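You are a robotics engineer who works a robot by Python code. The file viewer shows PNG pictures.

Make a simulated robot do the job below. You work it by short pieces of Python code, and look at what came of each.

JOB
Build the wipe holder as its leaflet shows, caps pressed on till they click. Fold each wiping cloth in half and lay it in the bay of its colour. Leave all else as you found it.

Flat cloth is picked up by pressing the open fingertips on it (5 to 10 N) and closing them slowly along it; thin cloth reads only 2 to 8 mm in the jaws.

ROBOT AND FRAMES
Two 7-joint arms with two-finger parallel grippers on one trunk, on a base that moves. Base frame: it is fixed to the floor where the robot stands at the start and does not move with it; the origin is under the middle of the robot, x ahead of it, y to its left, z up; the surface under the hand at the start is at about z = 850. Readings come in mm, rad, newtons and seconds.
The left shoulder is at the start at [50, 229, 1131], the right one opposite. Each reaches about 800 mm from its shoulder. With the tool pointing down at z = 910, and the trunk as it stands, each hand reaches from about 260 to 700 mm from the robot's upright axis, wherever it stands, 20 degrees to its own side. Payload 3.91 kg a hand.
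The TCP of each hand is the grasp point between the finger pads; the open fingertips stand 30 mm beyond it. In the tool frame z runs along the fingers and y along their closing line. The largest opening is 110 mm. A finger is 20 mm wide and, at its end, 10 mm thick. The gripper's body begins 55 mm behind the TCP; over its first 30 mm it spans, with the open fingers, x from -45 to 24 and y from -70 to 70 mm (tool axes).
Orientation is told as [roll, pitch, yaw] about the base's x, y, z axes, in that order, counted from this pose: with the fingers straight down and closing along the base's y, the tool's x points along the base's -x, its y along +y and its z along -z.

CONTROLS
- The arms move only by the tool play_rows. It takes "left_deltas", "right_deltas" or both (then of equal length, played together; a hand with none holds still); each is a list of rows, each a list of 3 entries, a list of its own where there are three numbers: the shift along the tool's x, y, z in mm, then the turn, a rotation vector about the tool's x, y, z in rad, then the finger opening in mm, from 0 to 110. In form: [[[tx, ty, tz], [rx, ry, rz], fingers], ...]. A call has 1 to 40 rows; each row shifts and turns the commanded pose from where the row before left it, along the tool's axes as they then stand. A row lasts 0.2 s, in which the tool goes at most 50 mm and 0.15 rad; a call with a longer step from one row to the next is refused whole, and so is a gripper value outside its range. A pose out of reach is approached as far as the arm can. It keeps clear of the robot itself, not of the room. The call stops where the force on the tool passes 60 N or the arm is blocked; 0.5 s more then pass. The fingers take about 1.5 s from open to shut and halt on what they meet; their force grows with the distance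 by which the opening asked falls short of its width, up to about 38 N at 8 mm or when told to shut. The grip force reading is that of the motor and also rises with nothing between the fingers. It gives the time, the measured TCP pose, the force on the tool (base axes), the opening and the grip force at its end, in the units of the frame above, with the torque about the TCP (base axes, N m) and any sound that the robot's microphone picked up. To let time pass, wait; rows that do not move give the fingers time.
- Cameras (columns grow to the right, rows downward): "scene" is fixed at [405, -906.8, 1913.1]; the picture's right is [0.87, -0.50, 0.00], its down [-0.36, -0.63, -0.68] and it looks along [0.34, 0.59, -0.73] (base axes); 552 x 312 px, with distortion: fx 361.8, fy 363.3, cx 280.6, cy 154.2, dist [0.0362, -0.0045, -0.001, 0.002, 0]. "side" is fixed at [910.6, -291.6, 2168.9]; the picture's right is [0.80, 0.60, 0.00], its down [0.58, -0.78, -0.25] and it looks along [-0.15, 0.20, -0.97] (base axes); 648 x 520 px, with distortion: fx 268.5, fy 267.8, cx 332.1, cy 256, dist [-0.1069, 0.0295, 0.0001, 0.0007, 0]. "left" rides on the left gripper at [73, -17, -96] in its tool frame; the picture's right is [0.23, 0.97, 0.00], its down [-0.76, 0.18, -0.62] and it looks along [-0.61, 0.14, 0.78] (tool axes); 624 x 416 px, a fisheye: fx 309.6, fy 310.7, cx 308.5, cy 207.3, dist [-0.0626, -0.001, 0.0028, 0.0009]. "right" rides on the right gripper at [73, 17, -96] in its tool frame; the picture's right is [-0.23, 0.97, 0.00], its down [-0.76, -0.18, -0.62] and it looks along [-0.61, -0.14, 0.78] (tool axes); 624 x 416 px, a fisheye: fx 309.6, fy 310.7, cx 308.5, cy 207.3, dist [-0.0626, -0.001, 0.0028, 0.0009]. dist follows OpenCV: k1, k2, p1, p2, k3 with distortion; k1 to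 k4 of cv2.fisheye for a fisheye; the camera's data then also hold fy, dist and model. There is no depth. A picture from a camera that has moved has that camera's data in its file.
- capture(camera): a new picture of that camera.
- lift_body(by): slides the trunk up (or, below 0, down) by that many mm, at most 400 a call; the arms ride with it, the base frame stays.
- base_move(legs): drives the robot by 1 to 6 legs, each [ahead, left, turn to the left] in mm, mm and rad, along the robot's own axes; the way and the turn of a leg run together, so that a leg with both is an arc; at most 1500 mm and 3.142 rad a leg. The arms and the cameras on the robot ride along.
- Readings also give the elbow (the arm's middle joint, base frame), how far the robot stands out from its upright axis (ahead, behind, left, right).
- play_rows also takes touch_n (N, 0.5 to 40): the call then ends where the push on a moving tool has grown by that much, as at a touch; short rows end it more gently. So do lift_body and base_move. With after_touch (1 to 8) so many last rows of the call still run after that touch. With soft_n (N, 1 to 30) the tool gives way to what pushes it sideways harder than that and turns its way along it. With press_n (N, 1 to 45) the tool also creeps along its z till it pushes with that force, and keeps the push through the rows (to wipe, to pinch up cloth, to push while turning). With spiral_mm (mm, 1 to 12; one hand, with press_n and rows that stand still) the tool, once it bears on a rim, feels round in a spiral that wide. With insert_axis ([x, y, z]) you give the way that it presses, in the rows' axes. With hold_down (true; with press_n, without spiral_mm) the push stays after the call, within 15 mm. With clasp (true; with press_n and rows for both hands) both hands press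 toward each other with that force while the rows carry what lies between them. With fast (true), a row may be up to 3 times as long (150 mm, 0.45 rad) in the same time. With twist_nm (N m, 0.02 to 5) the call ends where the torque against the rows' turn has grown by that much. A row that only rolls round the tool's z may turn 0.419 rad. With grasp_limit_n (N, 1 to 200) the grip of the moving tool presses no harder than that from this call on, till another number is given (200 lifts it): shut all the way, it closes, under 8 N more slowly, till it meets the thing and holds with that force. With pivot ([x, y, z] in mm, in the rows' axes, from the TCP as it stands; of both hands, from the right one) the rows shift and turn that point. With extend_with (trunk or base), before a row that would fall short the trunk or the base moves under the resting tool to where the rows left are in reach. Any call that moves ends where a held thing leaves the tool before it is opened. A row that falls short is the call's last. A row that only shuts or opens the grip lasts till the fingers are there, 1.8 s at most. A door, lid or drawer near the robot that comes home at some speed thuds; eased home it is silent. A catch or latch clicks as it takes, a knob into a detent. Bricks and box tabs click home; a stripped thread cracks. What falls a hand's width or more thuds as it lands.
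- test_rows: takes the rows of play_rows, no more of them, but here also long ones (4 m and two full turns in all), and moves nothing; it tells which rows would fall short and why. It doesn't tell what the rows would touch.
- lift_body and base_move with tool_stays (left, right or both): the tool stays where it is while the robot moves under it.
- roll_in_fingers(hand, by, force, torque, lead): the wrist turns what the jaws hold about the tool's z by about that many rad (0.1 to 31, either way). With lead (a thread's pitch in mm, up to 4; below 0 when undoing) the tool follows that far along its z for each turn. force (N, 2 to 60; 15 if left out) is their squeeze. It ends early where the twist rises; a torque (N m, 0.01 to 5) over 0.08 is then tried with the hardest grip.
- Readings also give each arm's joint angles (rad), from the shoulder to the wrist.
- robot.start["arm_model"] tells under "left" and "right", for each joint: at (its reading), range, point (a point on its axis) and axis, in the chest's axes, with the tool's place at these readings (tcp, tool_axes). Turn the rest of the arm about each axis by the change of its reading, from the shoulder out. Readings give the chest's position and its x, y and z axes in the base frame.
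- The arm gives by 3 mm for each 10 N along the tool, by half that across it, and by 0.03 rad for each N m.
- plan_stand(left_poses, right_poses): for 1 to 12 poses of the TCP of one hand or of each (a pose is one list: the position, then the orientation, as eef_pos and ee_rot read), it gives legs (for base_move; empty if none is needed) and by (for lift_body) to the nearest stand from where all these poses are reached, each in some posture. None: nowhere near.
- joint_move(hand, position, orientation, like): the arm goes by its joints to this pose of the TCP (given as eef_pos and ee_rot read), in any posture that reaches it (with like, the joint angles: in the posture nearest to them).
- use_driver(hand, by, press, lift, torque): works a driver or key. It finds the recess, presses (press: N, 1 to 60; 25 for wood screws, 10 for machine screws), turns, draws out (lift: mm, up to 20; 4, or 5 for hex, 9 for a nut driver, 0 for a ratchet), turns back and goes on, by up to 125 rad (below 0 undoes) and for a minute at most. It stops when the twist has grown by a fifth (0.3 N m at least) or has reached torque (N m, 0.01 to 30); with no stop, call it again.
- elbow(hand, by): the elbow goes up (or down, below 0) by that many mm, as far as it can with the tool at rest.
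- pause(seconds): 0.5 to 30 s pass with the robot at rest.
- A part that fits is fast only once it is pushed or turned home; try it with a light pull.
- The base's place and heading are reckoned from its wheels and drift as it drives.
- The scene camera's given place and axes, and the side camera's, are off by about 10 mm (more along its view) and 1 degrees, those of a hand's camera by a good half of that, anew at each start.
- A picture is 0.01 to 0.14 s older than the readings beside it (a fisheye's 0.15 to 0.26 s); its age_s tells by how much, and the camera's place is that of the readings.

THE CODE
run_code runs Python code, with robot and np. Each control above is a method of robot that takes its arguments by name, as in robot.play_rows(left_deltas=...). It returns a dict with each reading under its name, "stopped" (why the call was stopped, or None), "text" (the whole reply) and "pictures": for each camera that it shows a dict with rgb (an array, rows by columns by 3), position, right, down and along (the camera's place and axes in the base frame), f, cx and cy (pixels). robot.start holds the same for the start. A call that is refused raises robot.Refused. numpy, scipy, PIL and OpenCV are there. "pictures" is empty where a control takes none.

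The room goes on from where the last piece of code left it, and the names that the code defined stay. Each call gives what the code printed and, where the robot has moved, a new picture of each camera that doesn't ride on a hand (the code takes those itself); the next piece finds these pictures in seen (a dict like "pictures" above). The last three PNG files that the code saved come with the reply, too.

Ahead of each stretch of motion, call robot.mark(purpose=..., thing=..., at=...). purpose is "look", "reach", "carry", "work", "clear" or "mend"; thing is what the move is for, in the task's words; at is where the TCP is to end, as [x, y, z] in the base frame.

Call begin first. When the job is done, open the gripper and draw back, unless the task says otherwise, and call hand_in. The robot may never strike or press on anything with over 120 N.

Request:
begin()

```text
The code runs in /workdir/runs/start0.
time: 0.0
left_eef_pos: [357.5, 213.6, 1036.2]
left_ee_rot: [-0.005, -0.007, 0.0]
left_contact_force: [0.0, 0.0, 0.0]
left_wrist_torque: [0.0, 0.0, 0.0]
left_width: 109.9
left_gripper_force: 0.0
left_joint angles: [1.824, 1.011, -1.515, 2.168, 1.831, -1.709, 1.182]
left_elbow: [226.0, 481.1, 1177.0]
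right_eef_pos: [400.8, -119.8, 1105.1]
right_ee_rot: [-0.009, -0.004, -0.003]
right_contact_force: [0.0, 0.0, 0.0]
right_wrist_torque: [0.0, 0.0, 0.0]
right_width: 109.9
right_gripper_force: 0.1
right_joint angles: [2.054, 0.618, -1.625, 1.836, -1.138, 1.691, -1.908]
right_elbow: [284.0, -392.0, 1252.1]
trunk travel left (down, up): [-351.0, 152.0]
robot x, y, heading: [-0.8, -0.9, -0.0]
stands out: [440.0, 300.0, 540.0, 460.0]
chest position: [-0.1, -0.1, 1130.9]
chest axes: [[1.0, 0.0, 0.0], [0.0, 1.0, 0.0], [0.0, 0.0, 1.0]]
at 0 s; pictures: scene, side
```

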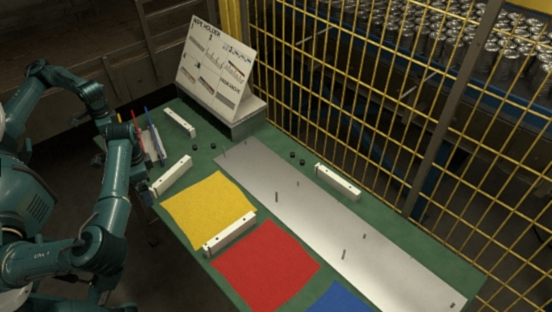

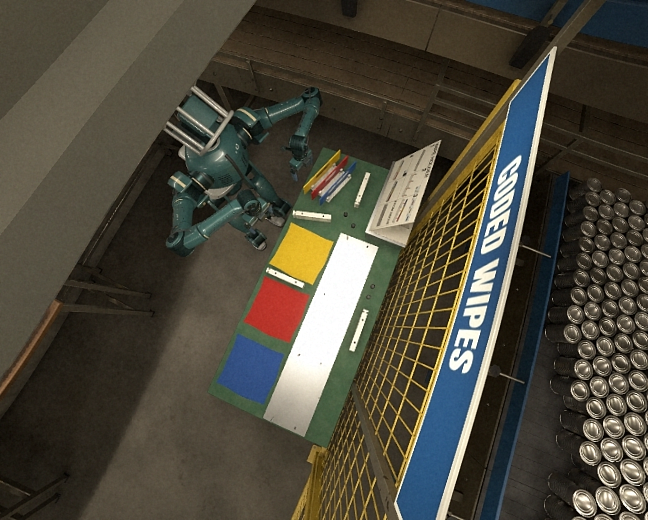

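```python
from PIL import Image
import cv2, json
print(robot.start.keys())
for k,v in robot.start['pictures'].items():
    print(k, {a:(b if a!='rgb' else b.shape) for a,b in v.items()})
def save(im,name,s=1,crop=None):
    if isinstance(im,dict): im=im['rgb']
    if crop: im=im[crop[1]:crop[3],crop[0]:crop[2]]
    im=np.ascontiguousarray(im)
    if s!=1: im=cv2.resize(im,None,fx=s,fy=s,interpolation=cv2.INTER_CUBIC)
    Image.fromarray(im).save(name)
L=robot.capture(camera='left'); R=robot.capture(camera='right')
print(L.keys()); print(L['text'])
Lp=L['pictures']['left']; Rp=R['pictures']['right']
print({a:b for a,b in Lp.items() if a!='rgb'})
save(robot.start['pictures']['scene'],'a.png',3)
save(Lp,'l.png',2); save(Rp,'r.png',2)
print(robot.start['arm_model'])
```

```text
dict_keys(['stopped', 'text', 'time', 'left_eef_pos', 'left_ee_rot', 'left_contact_force', 'left_wrist_torque', 'left_width', 'left_gripper_force', 'left_joint angles', 'left_elbow', 'right_eef_pos', 'right_ee_rot', 'right_contact_force', 'right_wrist_torque', 'right_width', 'right_gripper_force', 'right_joint angles', 'right_elbow', 'trunk travel left (down, up)', 'robot x, y, heading', 'stands out', 'chest position', 'chest axes', 'pictures', 'arm_model'])
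scene {'position': array([ 405. , -906.8, 1913.1]), 'right': array([ 0.8686, -0.4955,  0.    ]), 'down': array([-0.3618, -0.6342, -0.6832]), 'along': array([ 0.3386,  0.5935, -0.7302]), 'f': 361.8, 'cx': 280.6, 'cy': 154.2, 'fy': 363.3, 'dist': array([ 0.0362, -0.0045, -0.001 ,  0.002 ,  0.    ]), 'model': 'radial', 'age_s': 0.043, 'rgb': (312, 552, 3)}
right {'position': array([ 327.9, -101.4, 1199.9]), 'right': array([ 0.2285,  0.9735, -0.0079]), 'down': array([ 0.759 , -0.173 ,  0.6277]), 'along': array([ 0.6097, -0.1495, -0.7784]), 'f': 309.6, 'cx': 308.5, 'cy': 207.3, 'fy': 310.7, 'dist': array([-0.0626, -0.001 ,  0.0028,  0.0009]), 'model': 'fisheye', 'age_s': 0.252, 'rgb': (416, 624, 3)}
left {'position': array([ 284.7,  197.5, 1130.8]), 'right': array([-0.2293,  0.9734, -0.0061]), 'down': array([0.7565, 0.1821, 0.6281]), 'along': array([ 0.6125,  0.1394, -0.7781]), 'f': 309.6, 'cx': 308.5, 'cy': 207.3, 'fy': 310.7, 'dist': array([-0.0626, -0.001 ,  0.0028,  0.0009]), 'model': 'fisheye', 'age_s': 0.233, 'rgb': (416, 624, 3)}
side {'position': array([ 910.6, -291.6, 2168.9]), 'right': array([0.8014, 0.5982, 0.    ]), 'down': array([ 0.5796, -0.7765, -0.2471]), 'along': array([-0.1478,  0.198 , -0.969 ]), 'f': 268.5, 'cx': 332.1, 'cy': 256.0, 'fy': 267.8, 'dist': array([-1.069e-01,  2.950e-02,  1.000e-04,  7.000e-04,  0.000e+00]), 'model': 'radial', 'age_s': 0.106, 'rgb': (520, 648, 3)}
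dict_keys(['stopped', 'text', 'taken', 'pictures'])
taken
{'position': array([ 284.7,  197.5, 1130.8]), 'right': array([-0.2293,  0.9734, -0.0061]), 'down': array([0.7565, 0.1821, 0.6281]), 'along': array([ 0.6125,  0.1394, -0.7781]), 'f': 309.6, 'cx': 308.5, 'cy': 207.3, 'fy': 310.7, 'dist': array([-0.0626, -0.001 ,  0.0028,  0.0009]), 'model': 'fisheye', 'age_s': 0.233}
{'left': {'at': [1.82457, 1.00967, -1.51495, 2.1677, 1.83137, -1.70938, 1.18124], 'range': [[-1.15192, 2.96706], [-0.40143, 2.56563], [-2.56563, 2.56563], [0.03491, 2.51327], [-2.86234, 2.86234], [-2.00713, 2.00713], [-3.00197, 3.00197]], 'point': [[50.0, 164.6, 0.0], [50.0, 229.0, 0.0], [97.9, 307.7, 12.4], [225.8, 480.8, 46.7], [279.4, 401.0, 65.9], [356.0, 214.3, 95.5], [356.5, 214.0, 40.5]], 'axis': [[0.0, -1.0, 0.0], [-0.251, 0.0, 0.968], [-0.5151, -0.8467, -0.1336], [0.2964, -0.0297, -0.9546], [-0.3757, 0.9153, -0.1452], [-0.9248, -0.3805, -0.0054], [-0.0077, 0.0044, 1.0]], 'slides': [False, False, False, False, False, False, False], 'tcp': [357.5, 213.4, -94.5], 'tool_axes': [[-1.0, -0.0008, -0.0077], [-0.0007, 1.0, -0.0045], [0.0077, -0.0044, -1.0]]}, 'right': {'at': [2.05373, 0.6182, -1.62508, 1.83644, -1.13743, 1.69175, -1.90677], 'range': [[-1.15192, 2.96706], [-0.40143, 2.56563], [-2.56563, 2.56563], [0.03491, 2.51327], [-2.86234, 2.86234], [-2.00713, 2.00713], [-3.00197, 3.00197]], 'point': [[50.0, -164.6, 0.0], [50.0, -229.0, 0.0], [117.1, -282.9, 35.2], [284.5, -392.4, 121.7], [332.9, -309.3, 141.1], [400.1, -118.1, 164.3], [400.3, -118.6, 109.3]], 'axis': [[0.0, -1.0, 0.0], [0.4644, 0.0, -0.8856], [0.7217, -0.5796, 0.3784], [-0.4358, 0.0443, 0.8989], [0.3294, 0.9373, 0.1136], [-0.9432, 0.3323, -0.0065], [0.0038, -0.0089, -1.0]], 'slides': [False, False, False, False, False, False, False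], 'tcp': [400.8, -119.8, -25.7], 'tool_axes': [[-1.0, 0.0027, -0.0038], [0.0027, 1.0, -0.0088], [0.0038, -0.0089, -1.0]]}}
at 0 s; pictures: a.png, l.png, r.png
```

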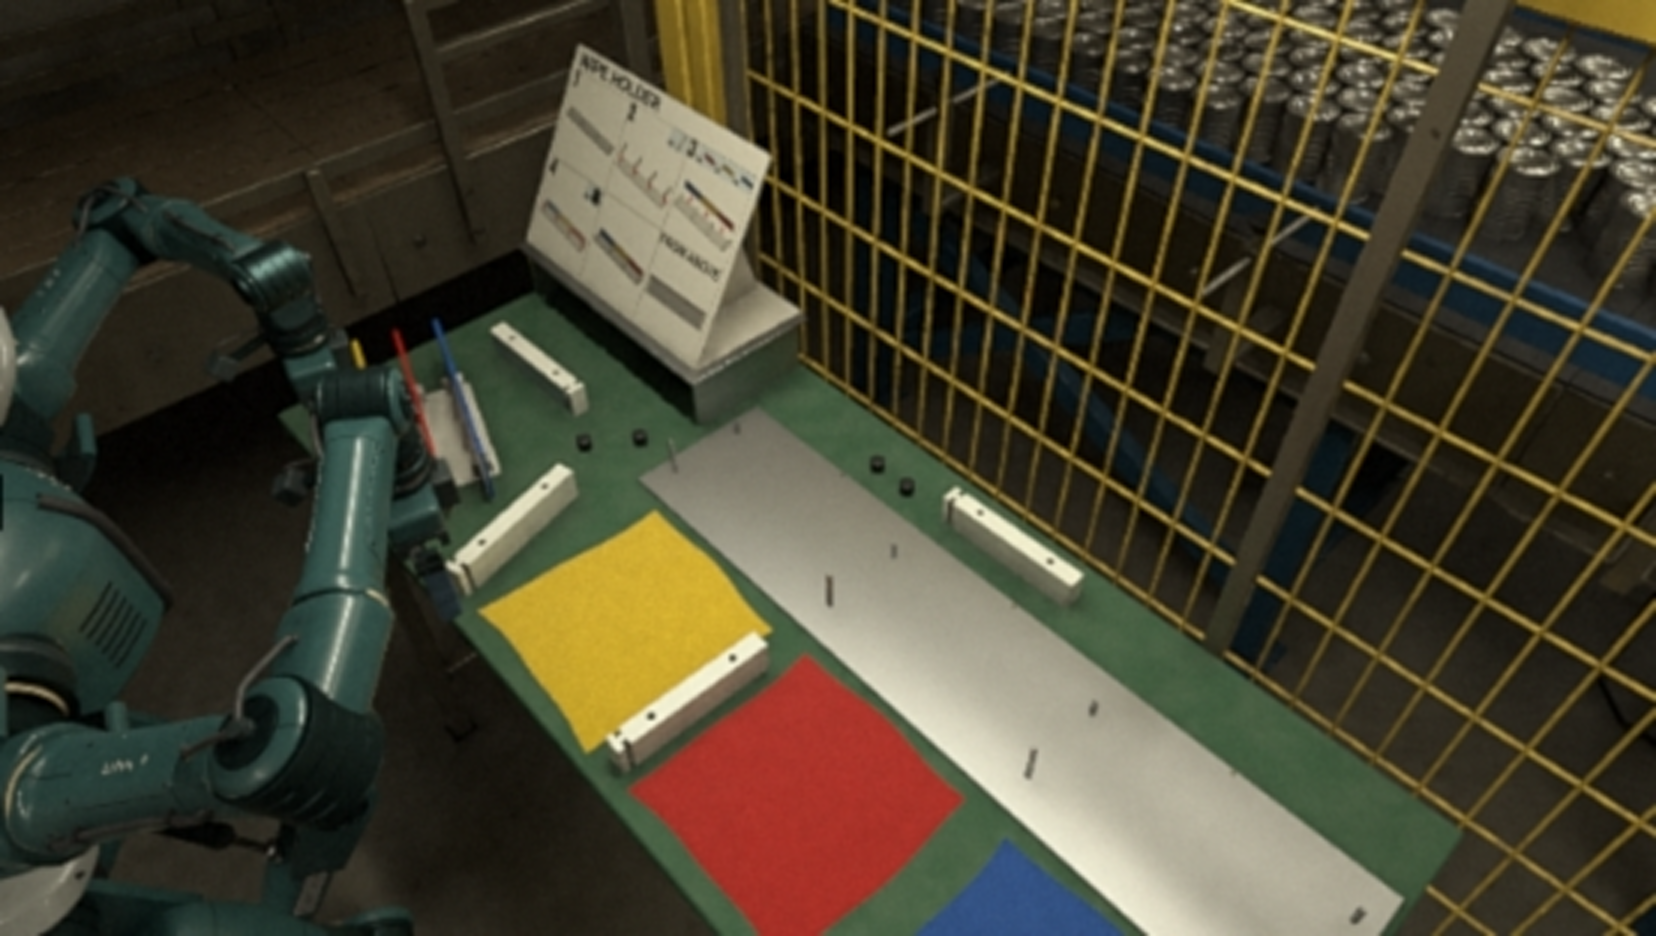

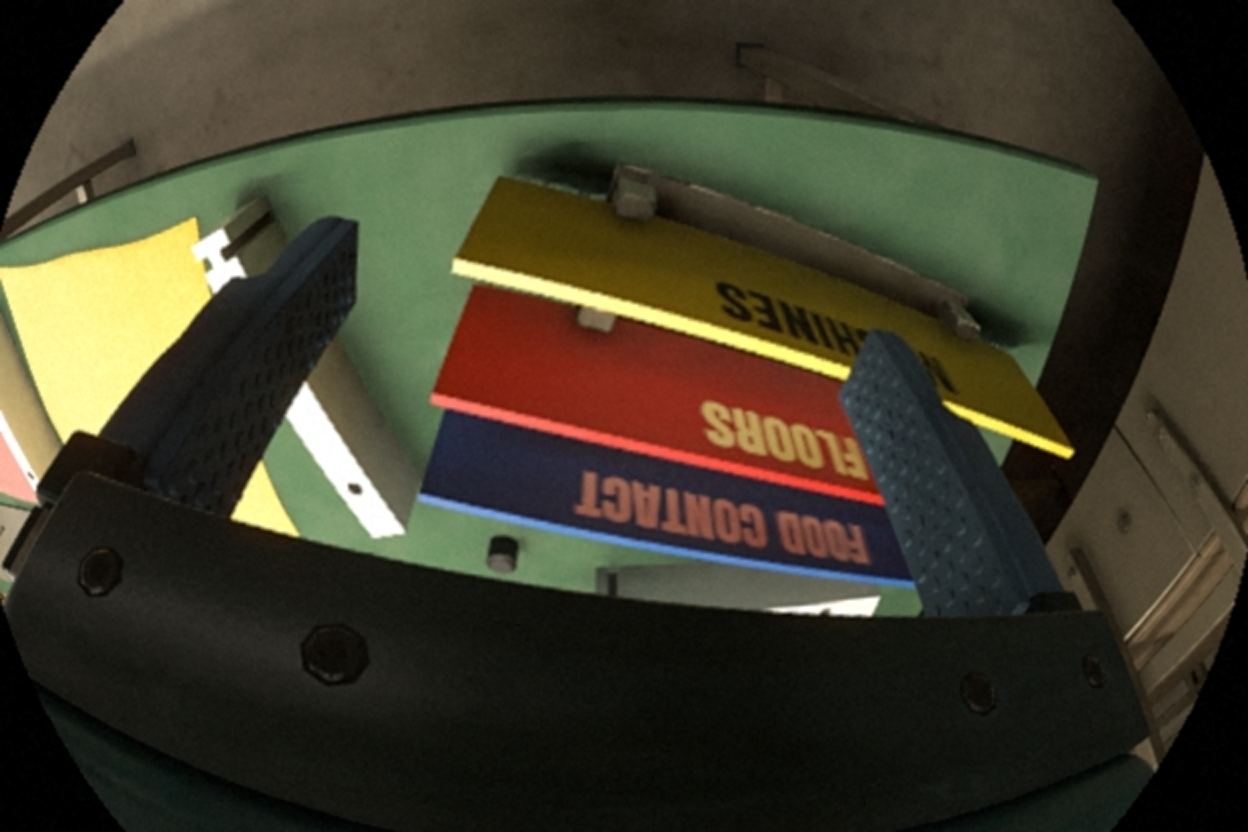

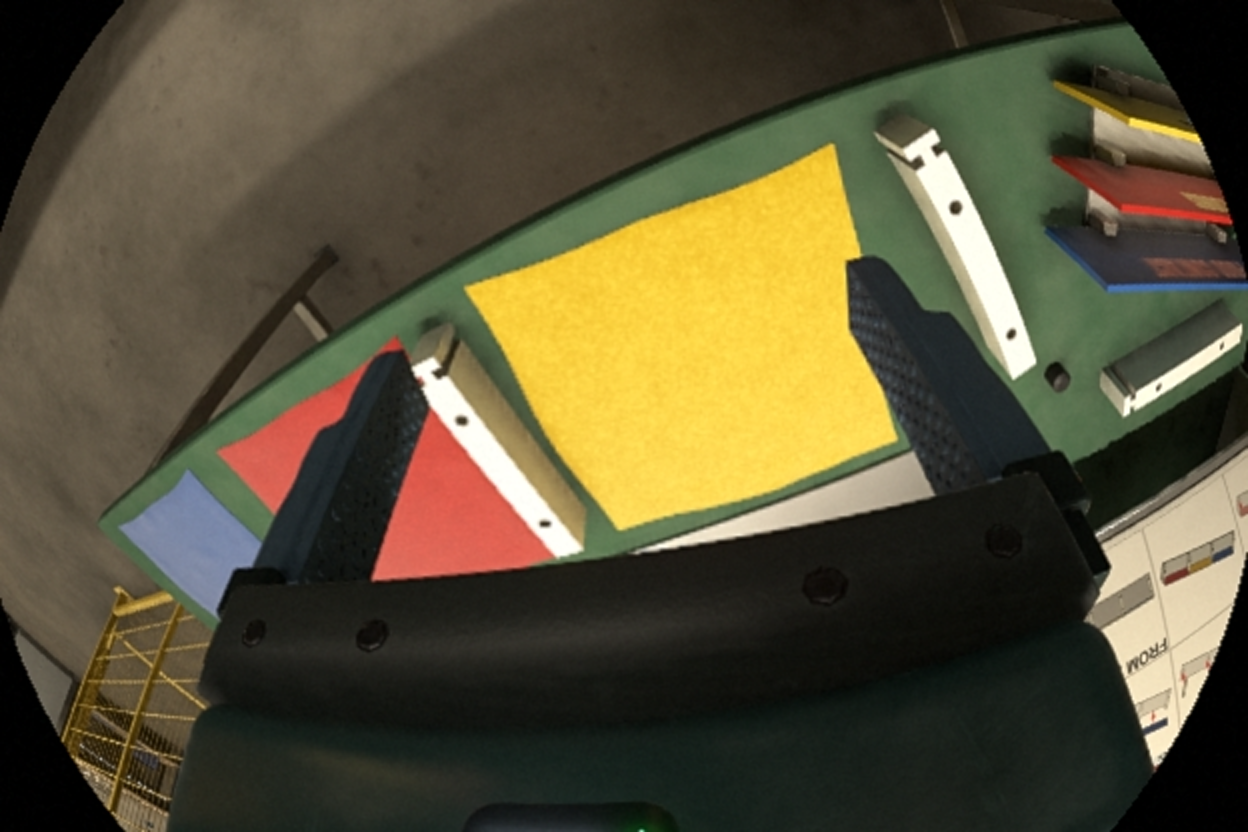

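```python
from scipy.spatial.transform import Rotation as Rot
def KD(p):
    K=np.array([[p['f'],0,p['cx']],[0,p.get('fy',p['f']),p['cy']],[0,0,1.]])
    return K,np.array(p['dist'],float)
def Rc(p):
    M=np.array([p['right'],p['down'],p['along']],float)
    u,s,vt=np.linalg.svd(M); return u@vt
def proj(p,X):
    X=np.atleast_2d(np.array(X,float)); c=(X-p['position'])@Rc(p).T
    K,D=KD(p)
    if p['model']=='fisheye':
        r=np.hypot(c[:,0],c[:,1]); th=np.arctan2(r,c[:,2])
        td=th*(1+D[0]*th**2+D[1]*th**4+D[2]*th**6+D[3]*th**8)
        s=td/np.maximum(r,1e-9)
        return np.c_[K[0,0]*c[:,0]*s+K[0,2],K[1,1]*c[:,1]*s+K[1,2]]
    x=c[:,0]/c[:,2]; y=c[:,1]/c[:,2]; r2=x*x+y*y
    k=1+D[0]*r2+D[1]*r2**2+D[4]*r2**3
    xd=x*k+2*D[2]*x*y+D[3]*(r2+2*x*x); yd=y*k+D[2]*(r2+2*y*y)+2*D[3]*x*y
    return np.c_[K[0,0]*xd+K[0,2],K[1,1]*yd+K[1,2]]
def ray(p,uv):
    uv=np.atleast_2d(np.array(uv,float)); K,D=KD(p)
    if p['model']=='fisheye':
        x=(uv[:,0]-K[0,2])/K[0,0]; y=(uv[:,1]-K[1,2])/K[1,1]; td=np.hypot(x,y); th=td.copy()
        for i in range(30):
            th=td/(1+D[0]*th**2+D[1]*th**4+D[2]*th**6+D[3]*th**8)
        s=np.sin(th)/np.maximum(td,1e-9)
        d=np.c_[x*s,y*s,np.cos(th)]
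    else:
        n=cv2.undistortPoints(uv.reshape(-1,1,2),K,D).reshape(-1,2)
        d=np.c_[n,np.ones(len(n))]; d/=np.linalg.norm(d,axis=1)[:,None]
    return d@Rc(p)
def onz(p,uv,z):
    d=ray(p,uv); t=(z-p['position'][2])/d[:,2]
    return p['position']+d*t[:,None]
def tri(obs):
    A=np.zeros((3,3)); b=np.zeros(3)
    for p,uv in obs:
        d=ray(p,uv)[0]; M=np.eye(3)-np.outer(d,d); A+=M; b+=M@p['position']
    X=np.linalg.solve(A,b)
    return X,[np.round(proj(p,X)[0]-uv,1) for p,uv in obs]
def warp(p,o,u,v,w,h,s=1.):
    # pixel (c,r) -> o + u*c/s + v*r/s
    cc,rr=np.meshgrid(np.arange(int(w*s)),np.arange(int(h*s)))
    X=np.array(o,float)+cc.reshape(-1,1)/s*np.array(u,float)+rr.reshape(-1,1)/s*np.array(v,float)
    uv=proj(p,X).astype(np.float32).reshape(int(h*s),int(w*s),2)
    return cv2.remap(np.ascontiguousarray(p['rgb']),uv[...,0],uv[...,1],cv2.INTER_CUBIC)
def top(p,z,x0,x1,y0,y1,s=1.,grid=50):
    # up = +x, left = +y
    im=warp(p,[x1,y1,z],[0,-1,0],[-1,0,0],y1-y0,x1-x0,s)
    if grid:
        ov=im.copy()
        for x in range(int(np.ceil(x0/grid)*grid),int(x1)+1,grid):
            r=int(round((x1-x)*s)); cv2.line(ov,(0,r),(im.shape[1],r),(0,255,255),1)
        for y in range(int(np.ceil(y0/grid)*grid),int(y1)+1,grid):
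            c=int(round((y1-y)*s)); cv2.line(ov,(c,0),(c,im.shape[0]),(0,255,255),1)
        im=cv2.addWeighted(im,.75,ov,.25,0)
        for x in range(int(np.ceil(x0/grid)*grid),int(x1)+1,grid):
            r=int(round((x1-x)*s)); cv2.putText(im,str(x),(0,r),0,.4,(255,0,255),1)
        for y in range(int(np.ceil(y0/grid)*grid),int(y1)+1,grid):
            c=int(round((y1-y)*s)); cv2.putText(im,str(y),(c,12),0,.4,(255,0,255),1)
    return im
S0=robot.start['pictures']['scene']; D0=robot.start['pictures']['side']
save(top(S0,850,250,1000,-950,550,1,100),'a.png')
save(top(D0,850,250,1000,-950,550,1,100),'b.png')
save(D0,'c.png',4,(190,120,460,460))
```

```text
at 0 s; pictures: a.png, b.png, c.png
```

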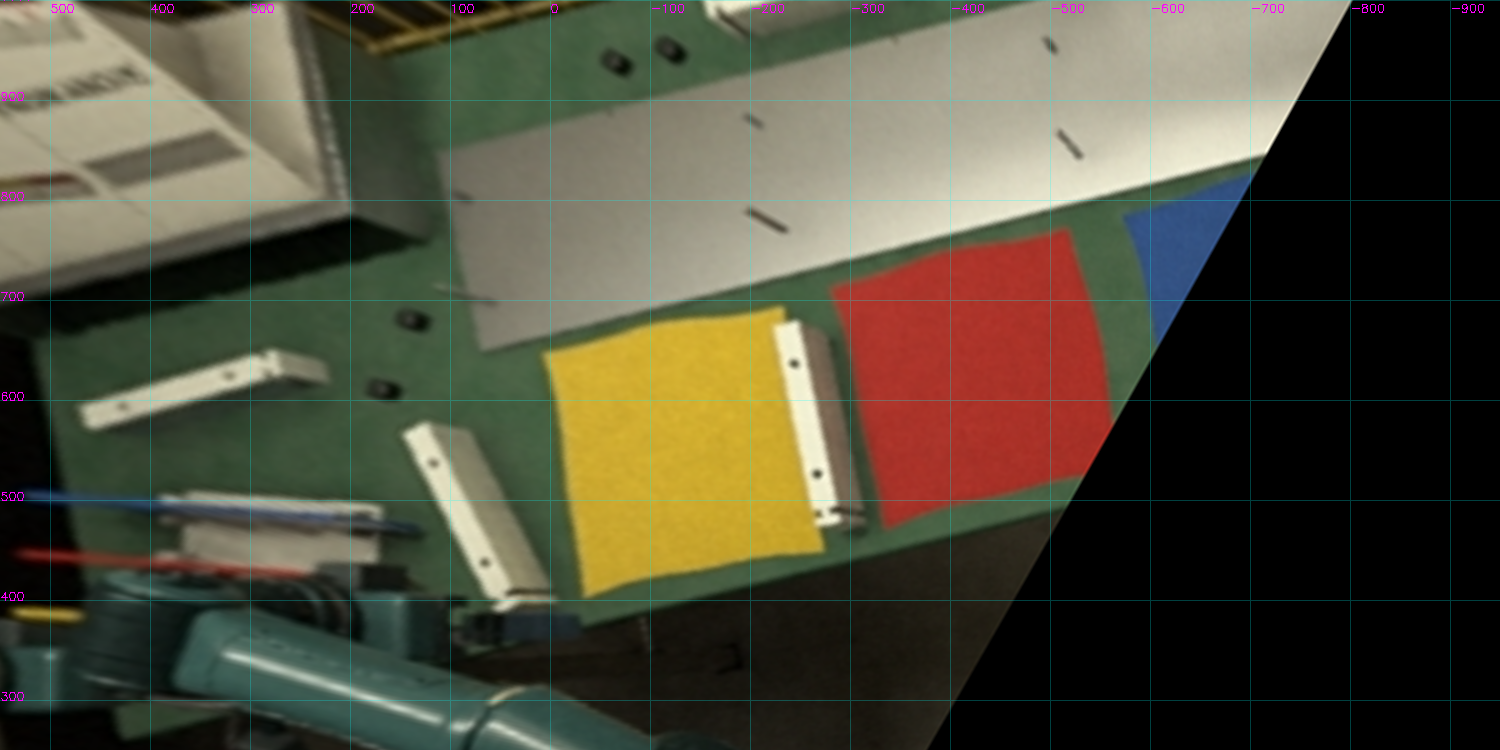

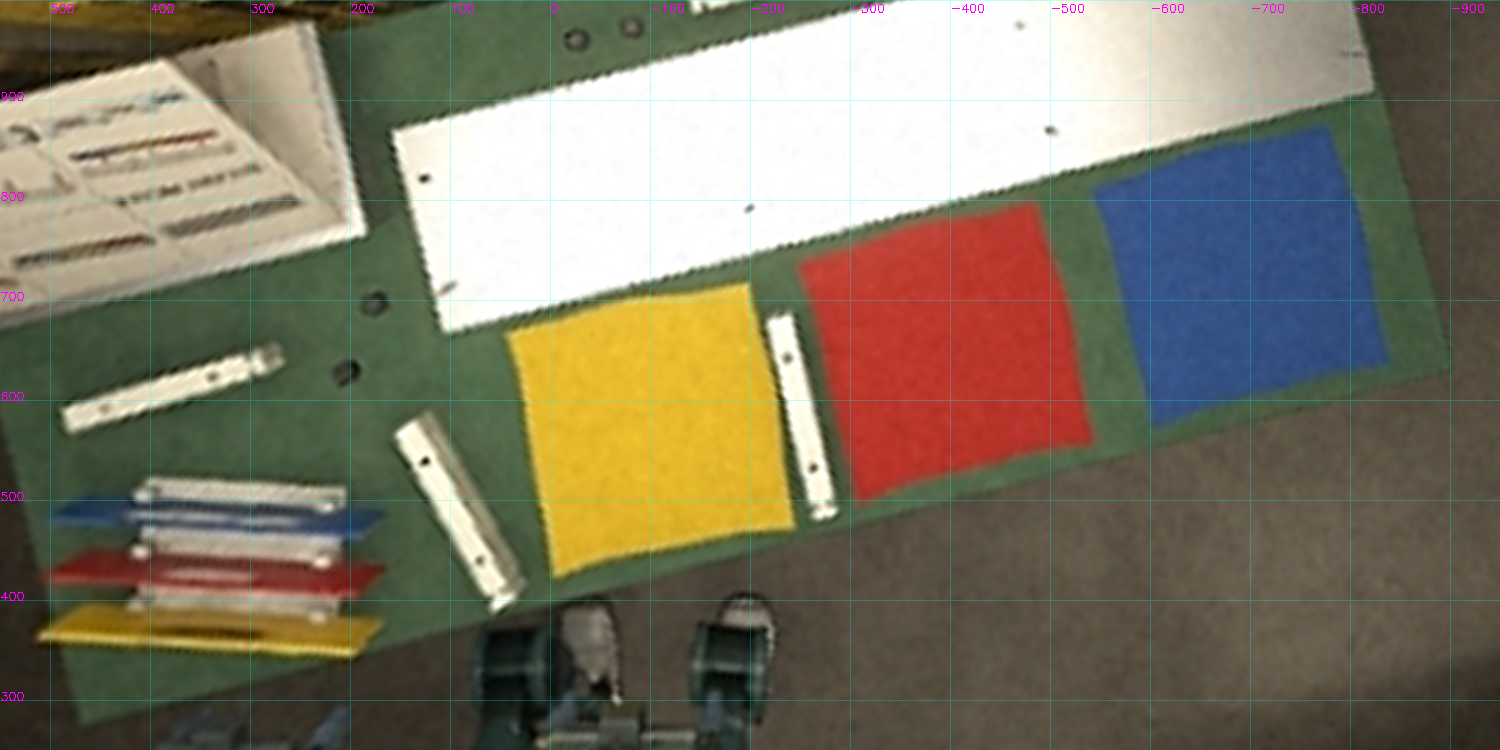

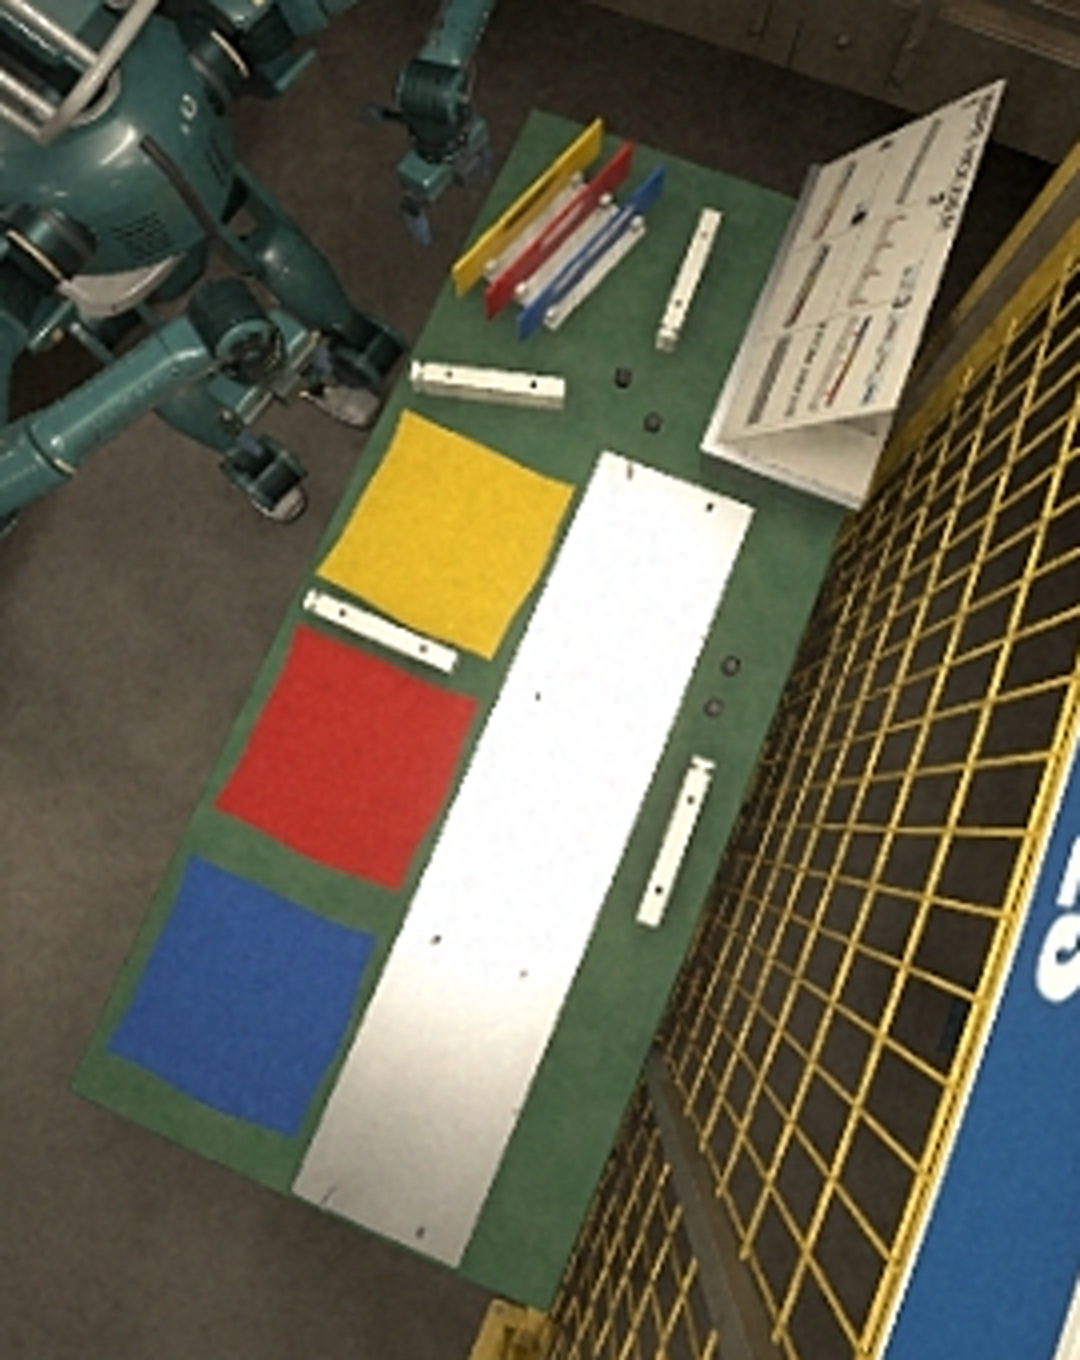

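```python
def cap(cam,n=1):
    ps=[robot.capture(camera=cam)['pictures'][cam] for i in range(n)]
    p=dict(ps[-1]); p['rgb']=np.clip(np.mean([q['rgb'].astype(float) for q in ps],0)+.5,0,255).astype(np.uint8)
    return p
S0=cap('scene',8); D0=cap('side',8); L0=cap('left',4); R0=cap('right',4)
sc=[(193.3,14.7),(256.7,52),(232,123),(174.7,79.7)]
sd=[(440.4,139.6),(413.4,221.6),(369.1,228.9),(394.6,160.9)]
LF=[]
for a,b in zip(sc,sd):
    X,e=tri([(S0,a),(D0,b)]); print(X.round(),e); LF.append(X)
H=cv2.getPerspectiveTransform(np.float32(sc),np.float32([(0,0),(1200,0),(1200,900),(0,900)]))
save(cv2.warpPerspective(S0['rgb'],H,(1200,900),flags=cv2.INTER_CUBIC),'a.png')
save(S0,'b.png',6,(130,90,380,270))
```

```text
[ 831.  640. 1158.] [array([-2.1, -1.1]), array([0.5, 2.1])]
[ 938.  225. 1158.] [array([-1.2, -0.4]), array([0.4, 1.2])]
[787. 192. 887.] [array([-1.8, -0.5]), array([0.4, 1.4])]
[674. 603. 892.] [array([-1.8, -0.7]), array([0.4, 1.5])]
at 0 s; pictures: a.png, b.png
```

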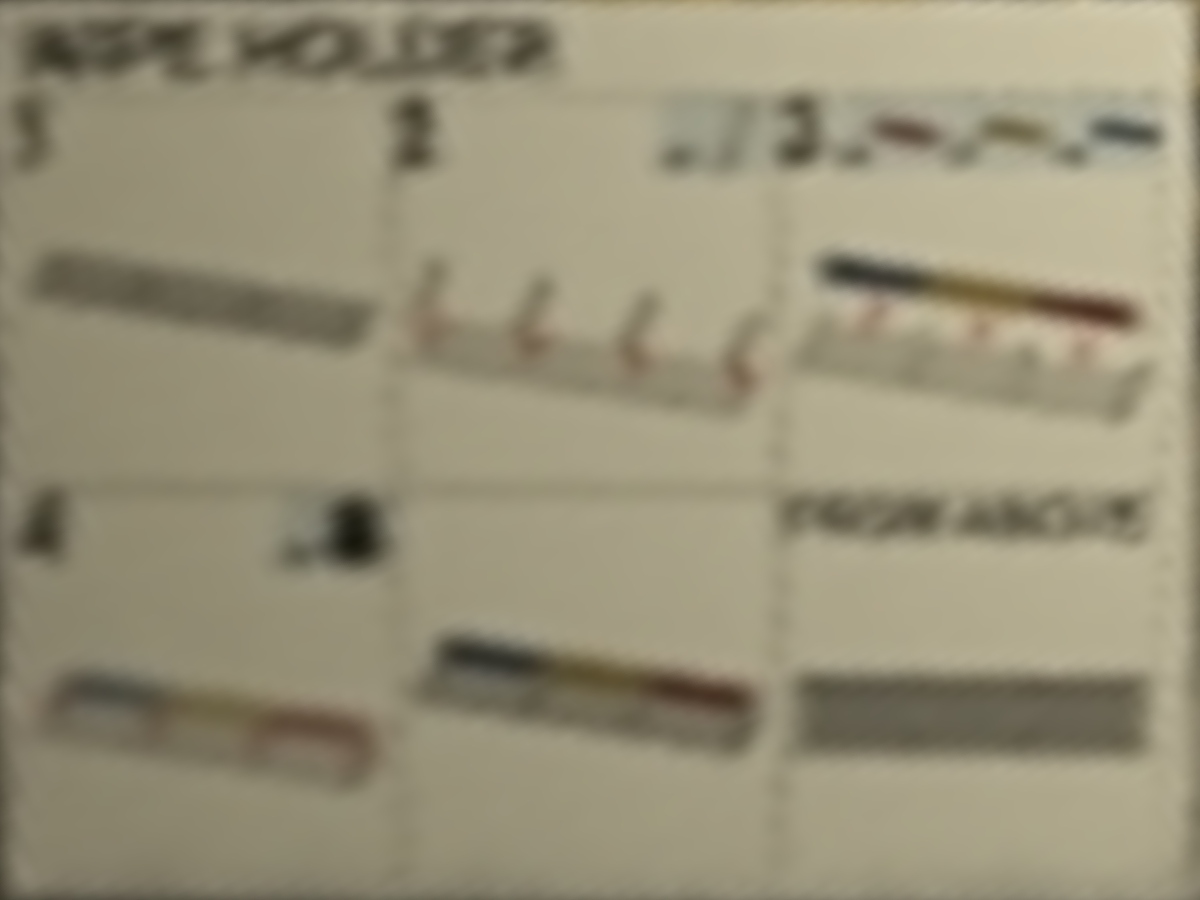

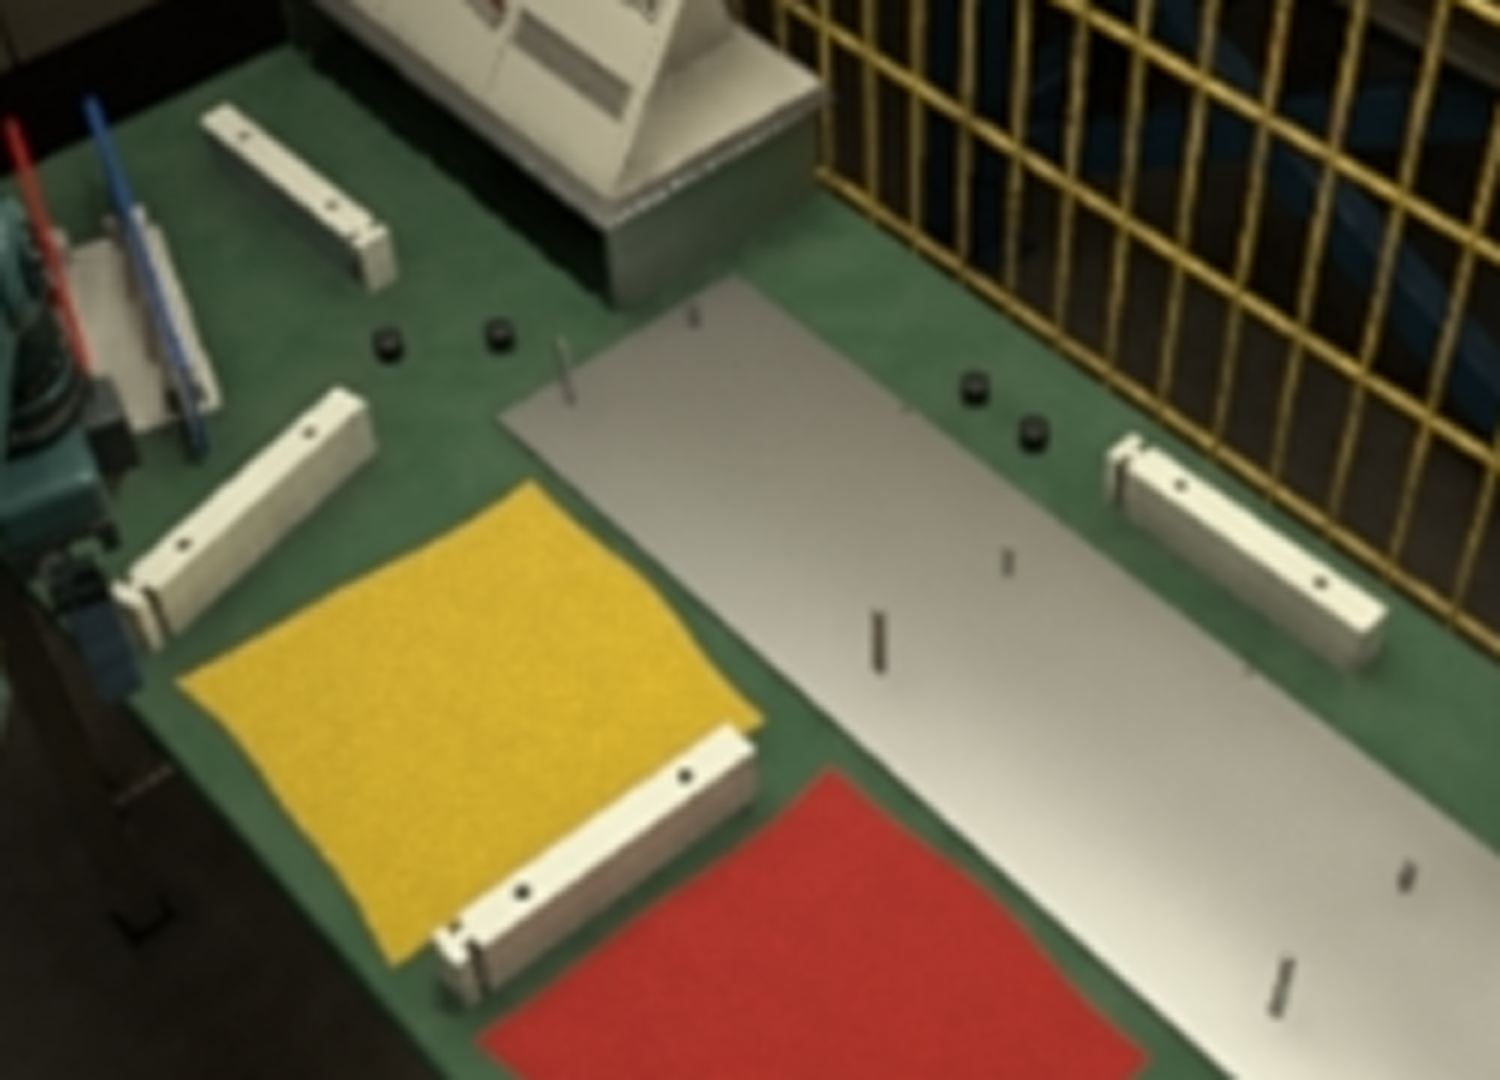

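```python
def view(p,crop,s,step=20,pts=None,gain=1.,gam=1.):
    x0,y0,x1,y1=crop
    im=np.ascontiguousarray(p['rgb'][y0:y1,x0:x1])
    if gain!=1 or gam!=1: im=np.clip(255*(im/255.*gain)**gam,0,255).astype(np.uint8)
    im=cv2.resize(im,None,fx=s,fy=s,interpolation=cv2.INTER_CUBIC)
    f=lambda x,y:(int(round((x-x0+.5)*s-.5)),int(round((y-y0+.5)*s-.5)))
    if step:
        for x in range(int(np.ceil(x0/step)*step),x1,step):
            c=f(x,0)[0]; cv2.line(im,(c,0),(c,8),(255,0,255),1); cv2.putText(im,str(x),(c-12,20),0,.4,(255,0,255),1)
        for y in range(int(np.ceil(y0/step)*step),y1,step):
            r=f(0,y)[1]; cv2.line(im,(0,r),(8,r),(255,0,255),1); cv2.putText(im,str(y),(10,r+4),0,.4,(255,0,255),1)
    if pts is not None:
        for q in pts:
            if np.all(np.abs(q)<5000): cv2.drawMarker(im,f(*q),(0,255,255),cv2.MARKER_CROSS,9,1)
    return im
def dark(p,uv,r=3):
    # centroid of a dark blob
    g=p['rgb'].astype(float).mean(2); u,v=uv
    for it in range(3):
        x0,y0=int(round(u)),int(round(v))
        yy,xx=np.mgrid[y0-r:y0+r+1,x0-r:x0+r+1]; w=g[yy,xx]
        m=(xx-u)**2+(yy-v)**2<=(r+.5)**2
        hi=np.percentile(w[m],70); lo=w[m].min()
        k=np.clip(hi-.25*(hi-lo)-w,0,None)*m
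        u,v=(k*xx).sum()/k.sum(),(k*yy).sum()/k.sum()
    return np.array([u,v])
s6=lambda x,y:((x+.5)/6-.5+130,(y+.5)/6-.5+90)
s3=lambda x,y:((x+.5)/3-.5,(y+.5)/3-.5)
d4=lambda x,y:((x+.5)/4-.5+190,(y+.5)/4-.5+120)
h2=lambda x,y:((x+.5)/2-.5,(y+.5)/2-.5)
O={ 'yNL':dict(S=s6(176,682),D=d4(405,409),R=h2(834,143),L=h2(196,217)),
 'yNR':dict(S=s6(393,968),D=d4(315,572),R=h2(465,288)),
 'yFL':dict(S=s6(531,479),D=d4(574,487),R=h2(898,440)),
 'yFR':dict(S=s6(766,719),D=d4(491,660),R=h2(619,530)),
 'rNL':dict(S=s6(475,1042),D=d4(298,625),R=h2(397,336)),
 'rNR':dict(D=d4(215,804),R=h2(217,453)),
 'rFL':dict(S=s6(833,764),D=d4(478,702)),
 'rFR':dict(S=s3(964,799),D=d4(398,891)),
 'bNL':dict(D=d4(191,856),R=h2(189,469)),
 'bNR':dict(D=d4(107,1050),R=h2(120,526)),
 'bFL':dict(S=s3(1006,838),D=d4(376,936)),
 'pFL':dict(S=s6(497,417),D=d4(604,452)),
 'pBL':dict(S=s6(735,273),D=d4(754,511)),
 'pBR':dict(S=s3(1403,899),D=d4(458,1267)),
 'tNL':dict(S=s3(279,414),D=d4(534,109),L=h2(1097,179)),
 'tNR':dict(D=d4(69,1087),R=h2(99,524)),
 'tFR':dict(S=s3(1462,828),D=d4(546,1311)),
 'D2s':dict(S=dark(S0,s6(183,544),2),D=dark(D0,d4(449,373),1),R=dark(R0,h2(955,207),4)),
 'D2e':dict(S=dark(S0,s6(309,432),2),D=dark(D0,d4(533,385),1),R=dark(R0,h2(1011,334),3),L=dark(L0,h2(355,489),4)),
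 'D3s':dict(S=dark(S0,s6(522,891),2),D=dark(D0,d4(342,612),1),R=dark(R0,h2(461,420),4)),
 'D3e':dict(S=dark(S0,s6(685,775),2),D=dark(D0,d4(423,648),1),R=dark(R0,h2(544,523),3)),
 'D1s':dict(S=dark(S0,s6(331,205),2),D=dark(D0,d4(678,303),1),R=dark(R0,h2(1158,387),2)),
 'D1e':dict(S=dark(S0,s6(244,135),2),D=dark(D0,d4(705,235),1),R=dark(R0,h2(1222,346),2)),
 'D4s':dict(S=dark(S0,s6(1181,484),2),D=dark(D0,d4(690,799),1)),
 'D4e':dict(S=dark(S0,s6(1320,582),2),D=dark(D0,d4(658,890),1)),
 'c1':dict(S=s6(388,344),D=d4(623,377),R=h2(1057,376),L=h2(502,554)),
 'c2':dict(S=s6(499,335),D=d4(653,422)),
 'c3':dict(S=s6(974,388),D=d4(731,665)),
 'c4':dict(S=s6(1033,433),D=d4(714,707)),
 'PyR':dict(D=d4(455,268),R=h2(1140,126),L=h2(453,266)),
 'PrR':dict(D=d4(488,293),R=h2(1122,209),L=h2(432,399)),
 'PbR':dict(D=d4(520,316),R=h2(1108,288),L=h2(420,497)),
 'PyL':dict(S=s3(355,341),D=d4(600,120),L=h2(1074,453)),
 'PrL':dict(S=s3(395,330),D=d4(631,144)),
 'PbL':dict(S=s3(436,319),D=d4(663,168)),
}
del O['PyR']['R'],O['PrR']['R'],O['PbR']['R']
for i,(a,b) in enumerate(zip(sc,sd)): O['LF%d'%i]=dict(S=a,D=b)
C0=dict(S=S0,D=D0,L=L0,R=R0)
from scipy.optimize import least_squares
def adj(p,d):
    q=dict(p); M=Rc(p)@Rot.from_rotvec(d[3:6]).as_matrix().T
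    q['right'],q['down'],q['along']=M; q['position']=p['position']+d[:3]; return q
names=list(O); X0=np.array([tri([(C0[c],uv) for c,uv in O[n].items()])[0] for n in names])
def res(x):
    r=[]; C={c:adj(C0[c],x[6*i:6*i+6]) for i,c in enumerate('SDLR')}
    for i,c in enumerate('SDLR'):
        k=1 if c in 'SD' else .55
        r+=list(x[6*i:6*i+3]/(10*k))+list(x[6*i+3:6*i+6]/(.015*k))
    zt,zd=x[24:26]; X=x[26:].reshape(-1,3)
    for j,n in enumerate(names):
        for c,uv in O[n].items(): r+=list((proj(C[c],X[j])[0]-uv)/.5)
        if n[0] in 'yrbt': r.append((X[j,2]-zt)/1.5)
        if n[0]=='D': r.append((X[j,2]-zd)/.5)
    return np.array(r)
sol=least_squares(res,np.r_[np.zeros(24),850,895,X0.ravel()],loss='soft_l1',x_scale='jac')
x=sol.x; print(x[:24].reshape(4,6).round(3),x[24:26],sol.cost)
P=dict(zip(names,x[26:].reshape(-1,3))); dS,dD=x[0:6],x[6:12]
CA={c:adj(C0[c],x[6*i:6*i+6]) for i,c in enumerate('SDLR')}
e=P['pBR']-P['pBL']; TH=np.arctan2(e[0],-e[1]); e=P['tNR']-P['tNL']; print(np.degrees(TH),np.degrees(np.arctan2(e[0],-e[1])))
RT=Rot.from_euler('z',TH).as_matrix()
for n in names: print(n,P[n].round(),(P[n]@RT).round(),[np.round(proj(CA[c],P[n])[0]-uv,1).tolist() for c,uv in O[n].items()])
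```

```text
[[ 8.6040e+00  1.1573e+01 -2.5680e+00  1.6000e-02 -5.0000e-03  5.0000e-03]
 [-7.8000e-01  8.8000e-01  5.4620e+00 -4.0000e-03  1.0000e-02 -1.0000e-02]
 [ 4.4030e+00  1.7280e+00 -1.1196e+01  5.0000e-03  5.0000e-03 -1.0000e-03]
 [-1.5280e+01 -6.5160e+00  6.6520e+00  4.0000e-03  3.0000e-03  0.0000e+00]] [858.41028831 901.51305868] 30.959516410963673
13.994788377970275 13.959648048641398
yNL [413.  -3. 859.] [ 400. -102.  859.] [[0.1, -0.3], [-0.0, -0.1], [-0.2, -0.1], [0.1, 0.1]]
yNR [ 460. -245.  858.] [ 387. -349.  858.] [[-0.0, -0.4], [0.2, 0.5], [-0.1, -0.1]]
yFL [659.  42. 859.] [ 649. -118.  859.] [[0.1, -0.2], [0.5, -0.1], [-0.2, -0.2]]
yFR [ 706. -201.  859.] [ 637. -366.  859.] [[0.0, -0.1], [0.0, 0.0], [-0.1, -0.1]]
rNL [ 482. -307.  857.] [ 394. -414.  857.] [[-0.1, -0.1], [0.2, -0.5], [-0.2, 0.1]]
rNR [ 542. -545.  860.] [ 394. -660.  860.] [[-0.4, 0.7], [0.3, -0.2]]
rFL [ 725. -250.  859.] [ 643. -418.  859.] [[0.1, 0.3], [0.3, -0.3]]
rFR [ 783. -488.  858.] [ 642. -663.  858.] [[0.1, -0.1], [-0.2, -0.0]]
bNL [ 555. -608.  858.] [ 392. -724.  858.] [[-0.3, -0.2], [0.0, 0.2]]
bNR [ 619. -843.  858.] [ 396. -968.  858.] [[-0.3, -0.1], [0.1, 0.2]]
bFL [ 796. -544.  859.] [ 640. -720.  859.] [[-0.1, 0.1], [0.2, 0.1]]
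pFL [660. 102. 860.] [665. -61. 860.] [[0.1, 0.0], [-0.1, -0.2]]
pBL [860. 151. 859.] [871. -62. 859.] [[0.3, 0.1], [-0.1, -0.3]]
pBR [1092. -777.  860.] [  871. -1018.   860.] [[0.0, -0.0], [-0.0, -0.0]]
tNL [270. 468. 858.] [375. 388. 858.] [[0.4, -0.0], [-0.6, 0.3], [0.2, -0.0]]
tNR [ 611. -903.  858.] [  374. -1024.   858.] [[0.1, -0.1], [-0.3, 0.2]]
tFR [1200. -756.  859.] [  982. -1024.   859.] [[-0.1, 0.1], [0.2, 0.1]]
D2s [445.  58. 902.] [446. -51. 902.] [[0.1, -0.0], [0.0, 0.1], [0.0, -0.0]]
D2e [542. 111. 901.] [552. -24. 901.] [[0.0, -0.3], [-0.0, -0.0], [0.2, 0.1], [-0.1, -0.1]]
D3s [ 531. -265.  902.] [ 452. -386.  902.] [[-0.1, 0.3], [0.0, 0.2], [0.1, -0.0]]
D3e [ 638. -242.  902.] [ 561. -389.  902.] [[0.2, 0.1], [-0.1, 0.2], [0.1, -0.2]]
D1s [628. 315. 901.] [686. 153. 901.] [[-1.8, 1.4], [0.5, 0.2], [0.1, 0.2]]
D1e [598. 419. 901.] [682. 262. 901.] [[-1.5, 2.0], [0.3, 0.0], [0.1, 0.3]]
D4s [ 998. -198.  902.] [ 920. -434.  902.] [[0.0, -0.0], [-0.0, -0.0]]
D4e [1026. -303.  901.] [ 922. -542.  901.] [[0.2, -0.2], [-0.2, -0.1]]
c1 [620. 198. 866.] [649.  42. 866.] [[0.2, -0.1], [-0.4, 0.1], [0.1, -0.0], [0.0, 0.0]]
c2 [689. 171. 863.] [710.  -0. 863.] [[-0.0, -0.0], [0.0, 0.0]]
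c3 [949. -32. 861.] [ 913. -260.  861.] [[0.1, 0.0], [-0.0, -0.1]]
c4 [961. -87. 862.] [ 911. -317.  862.] [[0.1, 0.0], [-0.0, -0.1]]
PyR [377. 167. 947.] [407.  71. 947.] [[0.0, -0.0], [-0.0, -0.0]]
PrR [433. 163. 946.] [459.  54. 946.] [[-0.1, 0.0], [0.0, 0.0]]
PbR [485. 160. 947.] [510.  38. 947.] [[-0.2, 0.1], [0.0, 0.0]]
PyL [396. 459. 946.] [495. 350. 946.] [[-0.4, -0.2], [0.1, -0.2], [-0.2, -0.0]]
PrL [451. 451. 947.] [547. 328. 947.] [[0.2, 0.1], [-0.1, -0.3]]
PbL [507. 444. 950.] [600. 308. 950.] [[0.2, 0.1], [-0.1, -0.3]]
LF0 [ 826.  604. 1206.] [ 948.  386. 1206.] [[-0.1, -0.0], [0.0, 0.1]]
LF1 [ 928.  203. 1205.] [ 949.  -28. 1205.] [[0.1, 0.0], [-0.0, -0.1]]
LF2 [781. 168. 948.] [799. -25. 948.] [[-0.6, -0.1], [0.2, 0.9]]
LF3 [675. 567. 952.] [792. 387. 952.] [[-0.2, -0.1], [0.1, 0.2]]
at 0 s; pictures: none, as the robot has not moved
```

```python
SA,DA=CA['S'],CA['D']
def circ(p,c,r,z,n=60):
    a=np.linspace(0,2*np.pi,n); return proj(p,np.c_[c[0]+r*np.cos(a),c[1]+r*np.sin(a),np.full(n,z)])
pts=np.r_[proj(DA,[[x,0,850] for x in (0,100,150,200,250)]),proj(DA,[[x,y,0] for x in (0,100,200,300) for y in (-150,150)])]
save(view(DA,(150,80,330,280),6,pts=pts,gam=.7),'a.png')
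pts=np.r_[proj(SA,[[x,0,z] for x in (0,100,150,200,250) for z in (850,1130)]),proj(SA,[[x,y,0] for x in (0,100,200,300) for y in (-150,150)])]
save(view(SA,(0,50,200,312),5,pts=pts,gam=.55),'b.png')
print(onz(DA,[d4(378,412),d4(290,520)],40))
print(robot.plan_stand(left_poses=[[*(RT@[865,-237,930]),0,0,TH],[*(RT@[684,207,890]),0,0,TH-np.pi/2]]))
```

```text
[[  61.06305889  137.04382502   40.        ]
 [  61.86511845 -159.29284644   40.        ]]
{'stopped': None, 'text': 'legs: [[225.0, -225.0, 0.0], [0.0, 0.0, -0.524]]\nby: 0.0', 'legs': [[225.0, -225.0, 0.0], [0.0, 0.0, -0.524]], 'by': 0.0, 'pictures': {}}
at 0 s; pictures: scene, side, a.png, b.png
```

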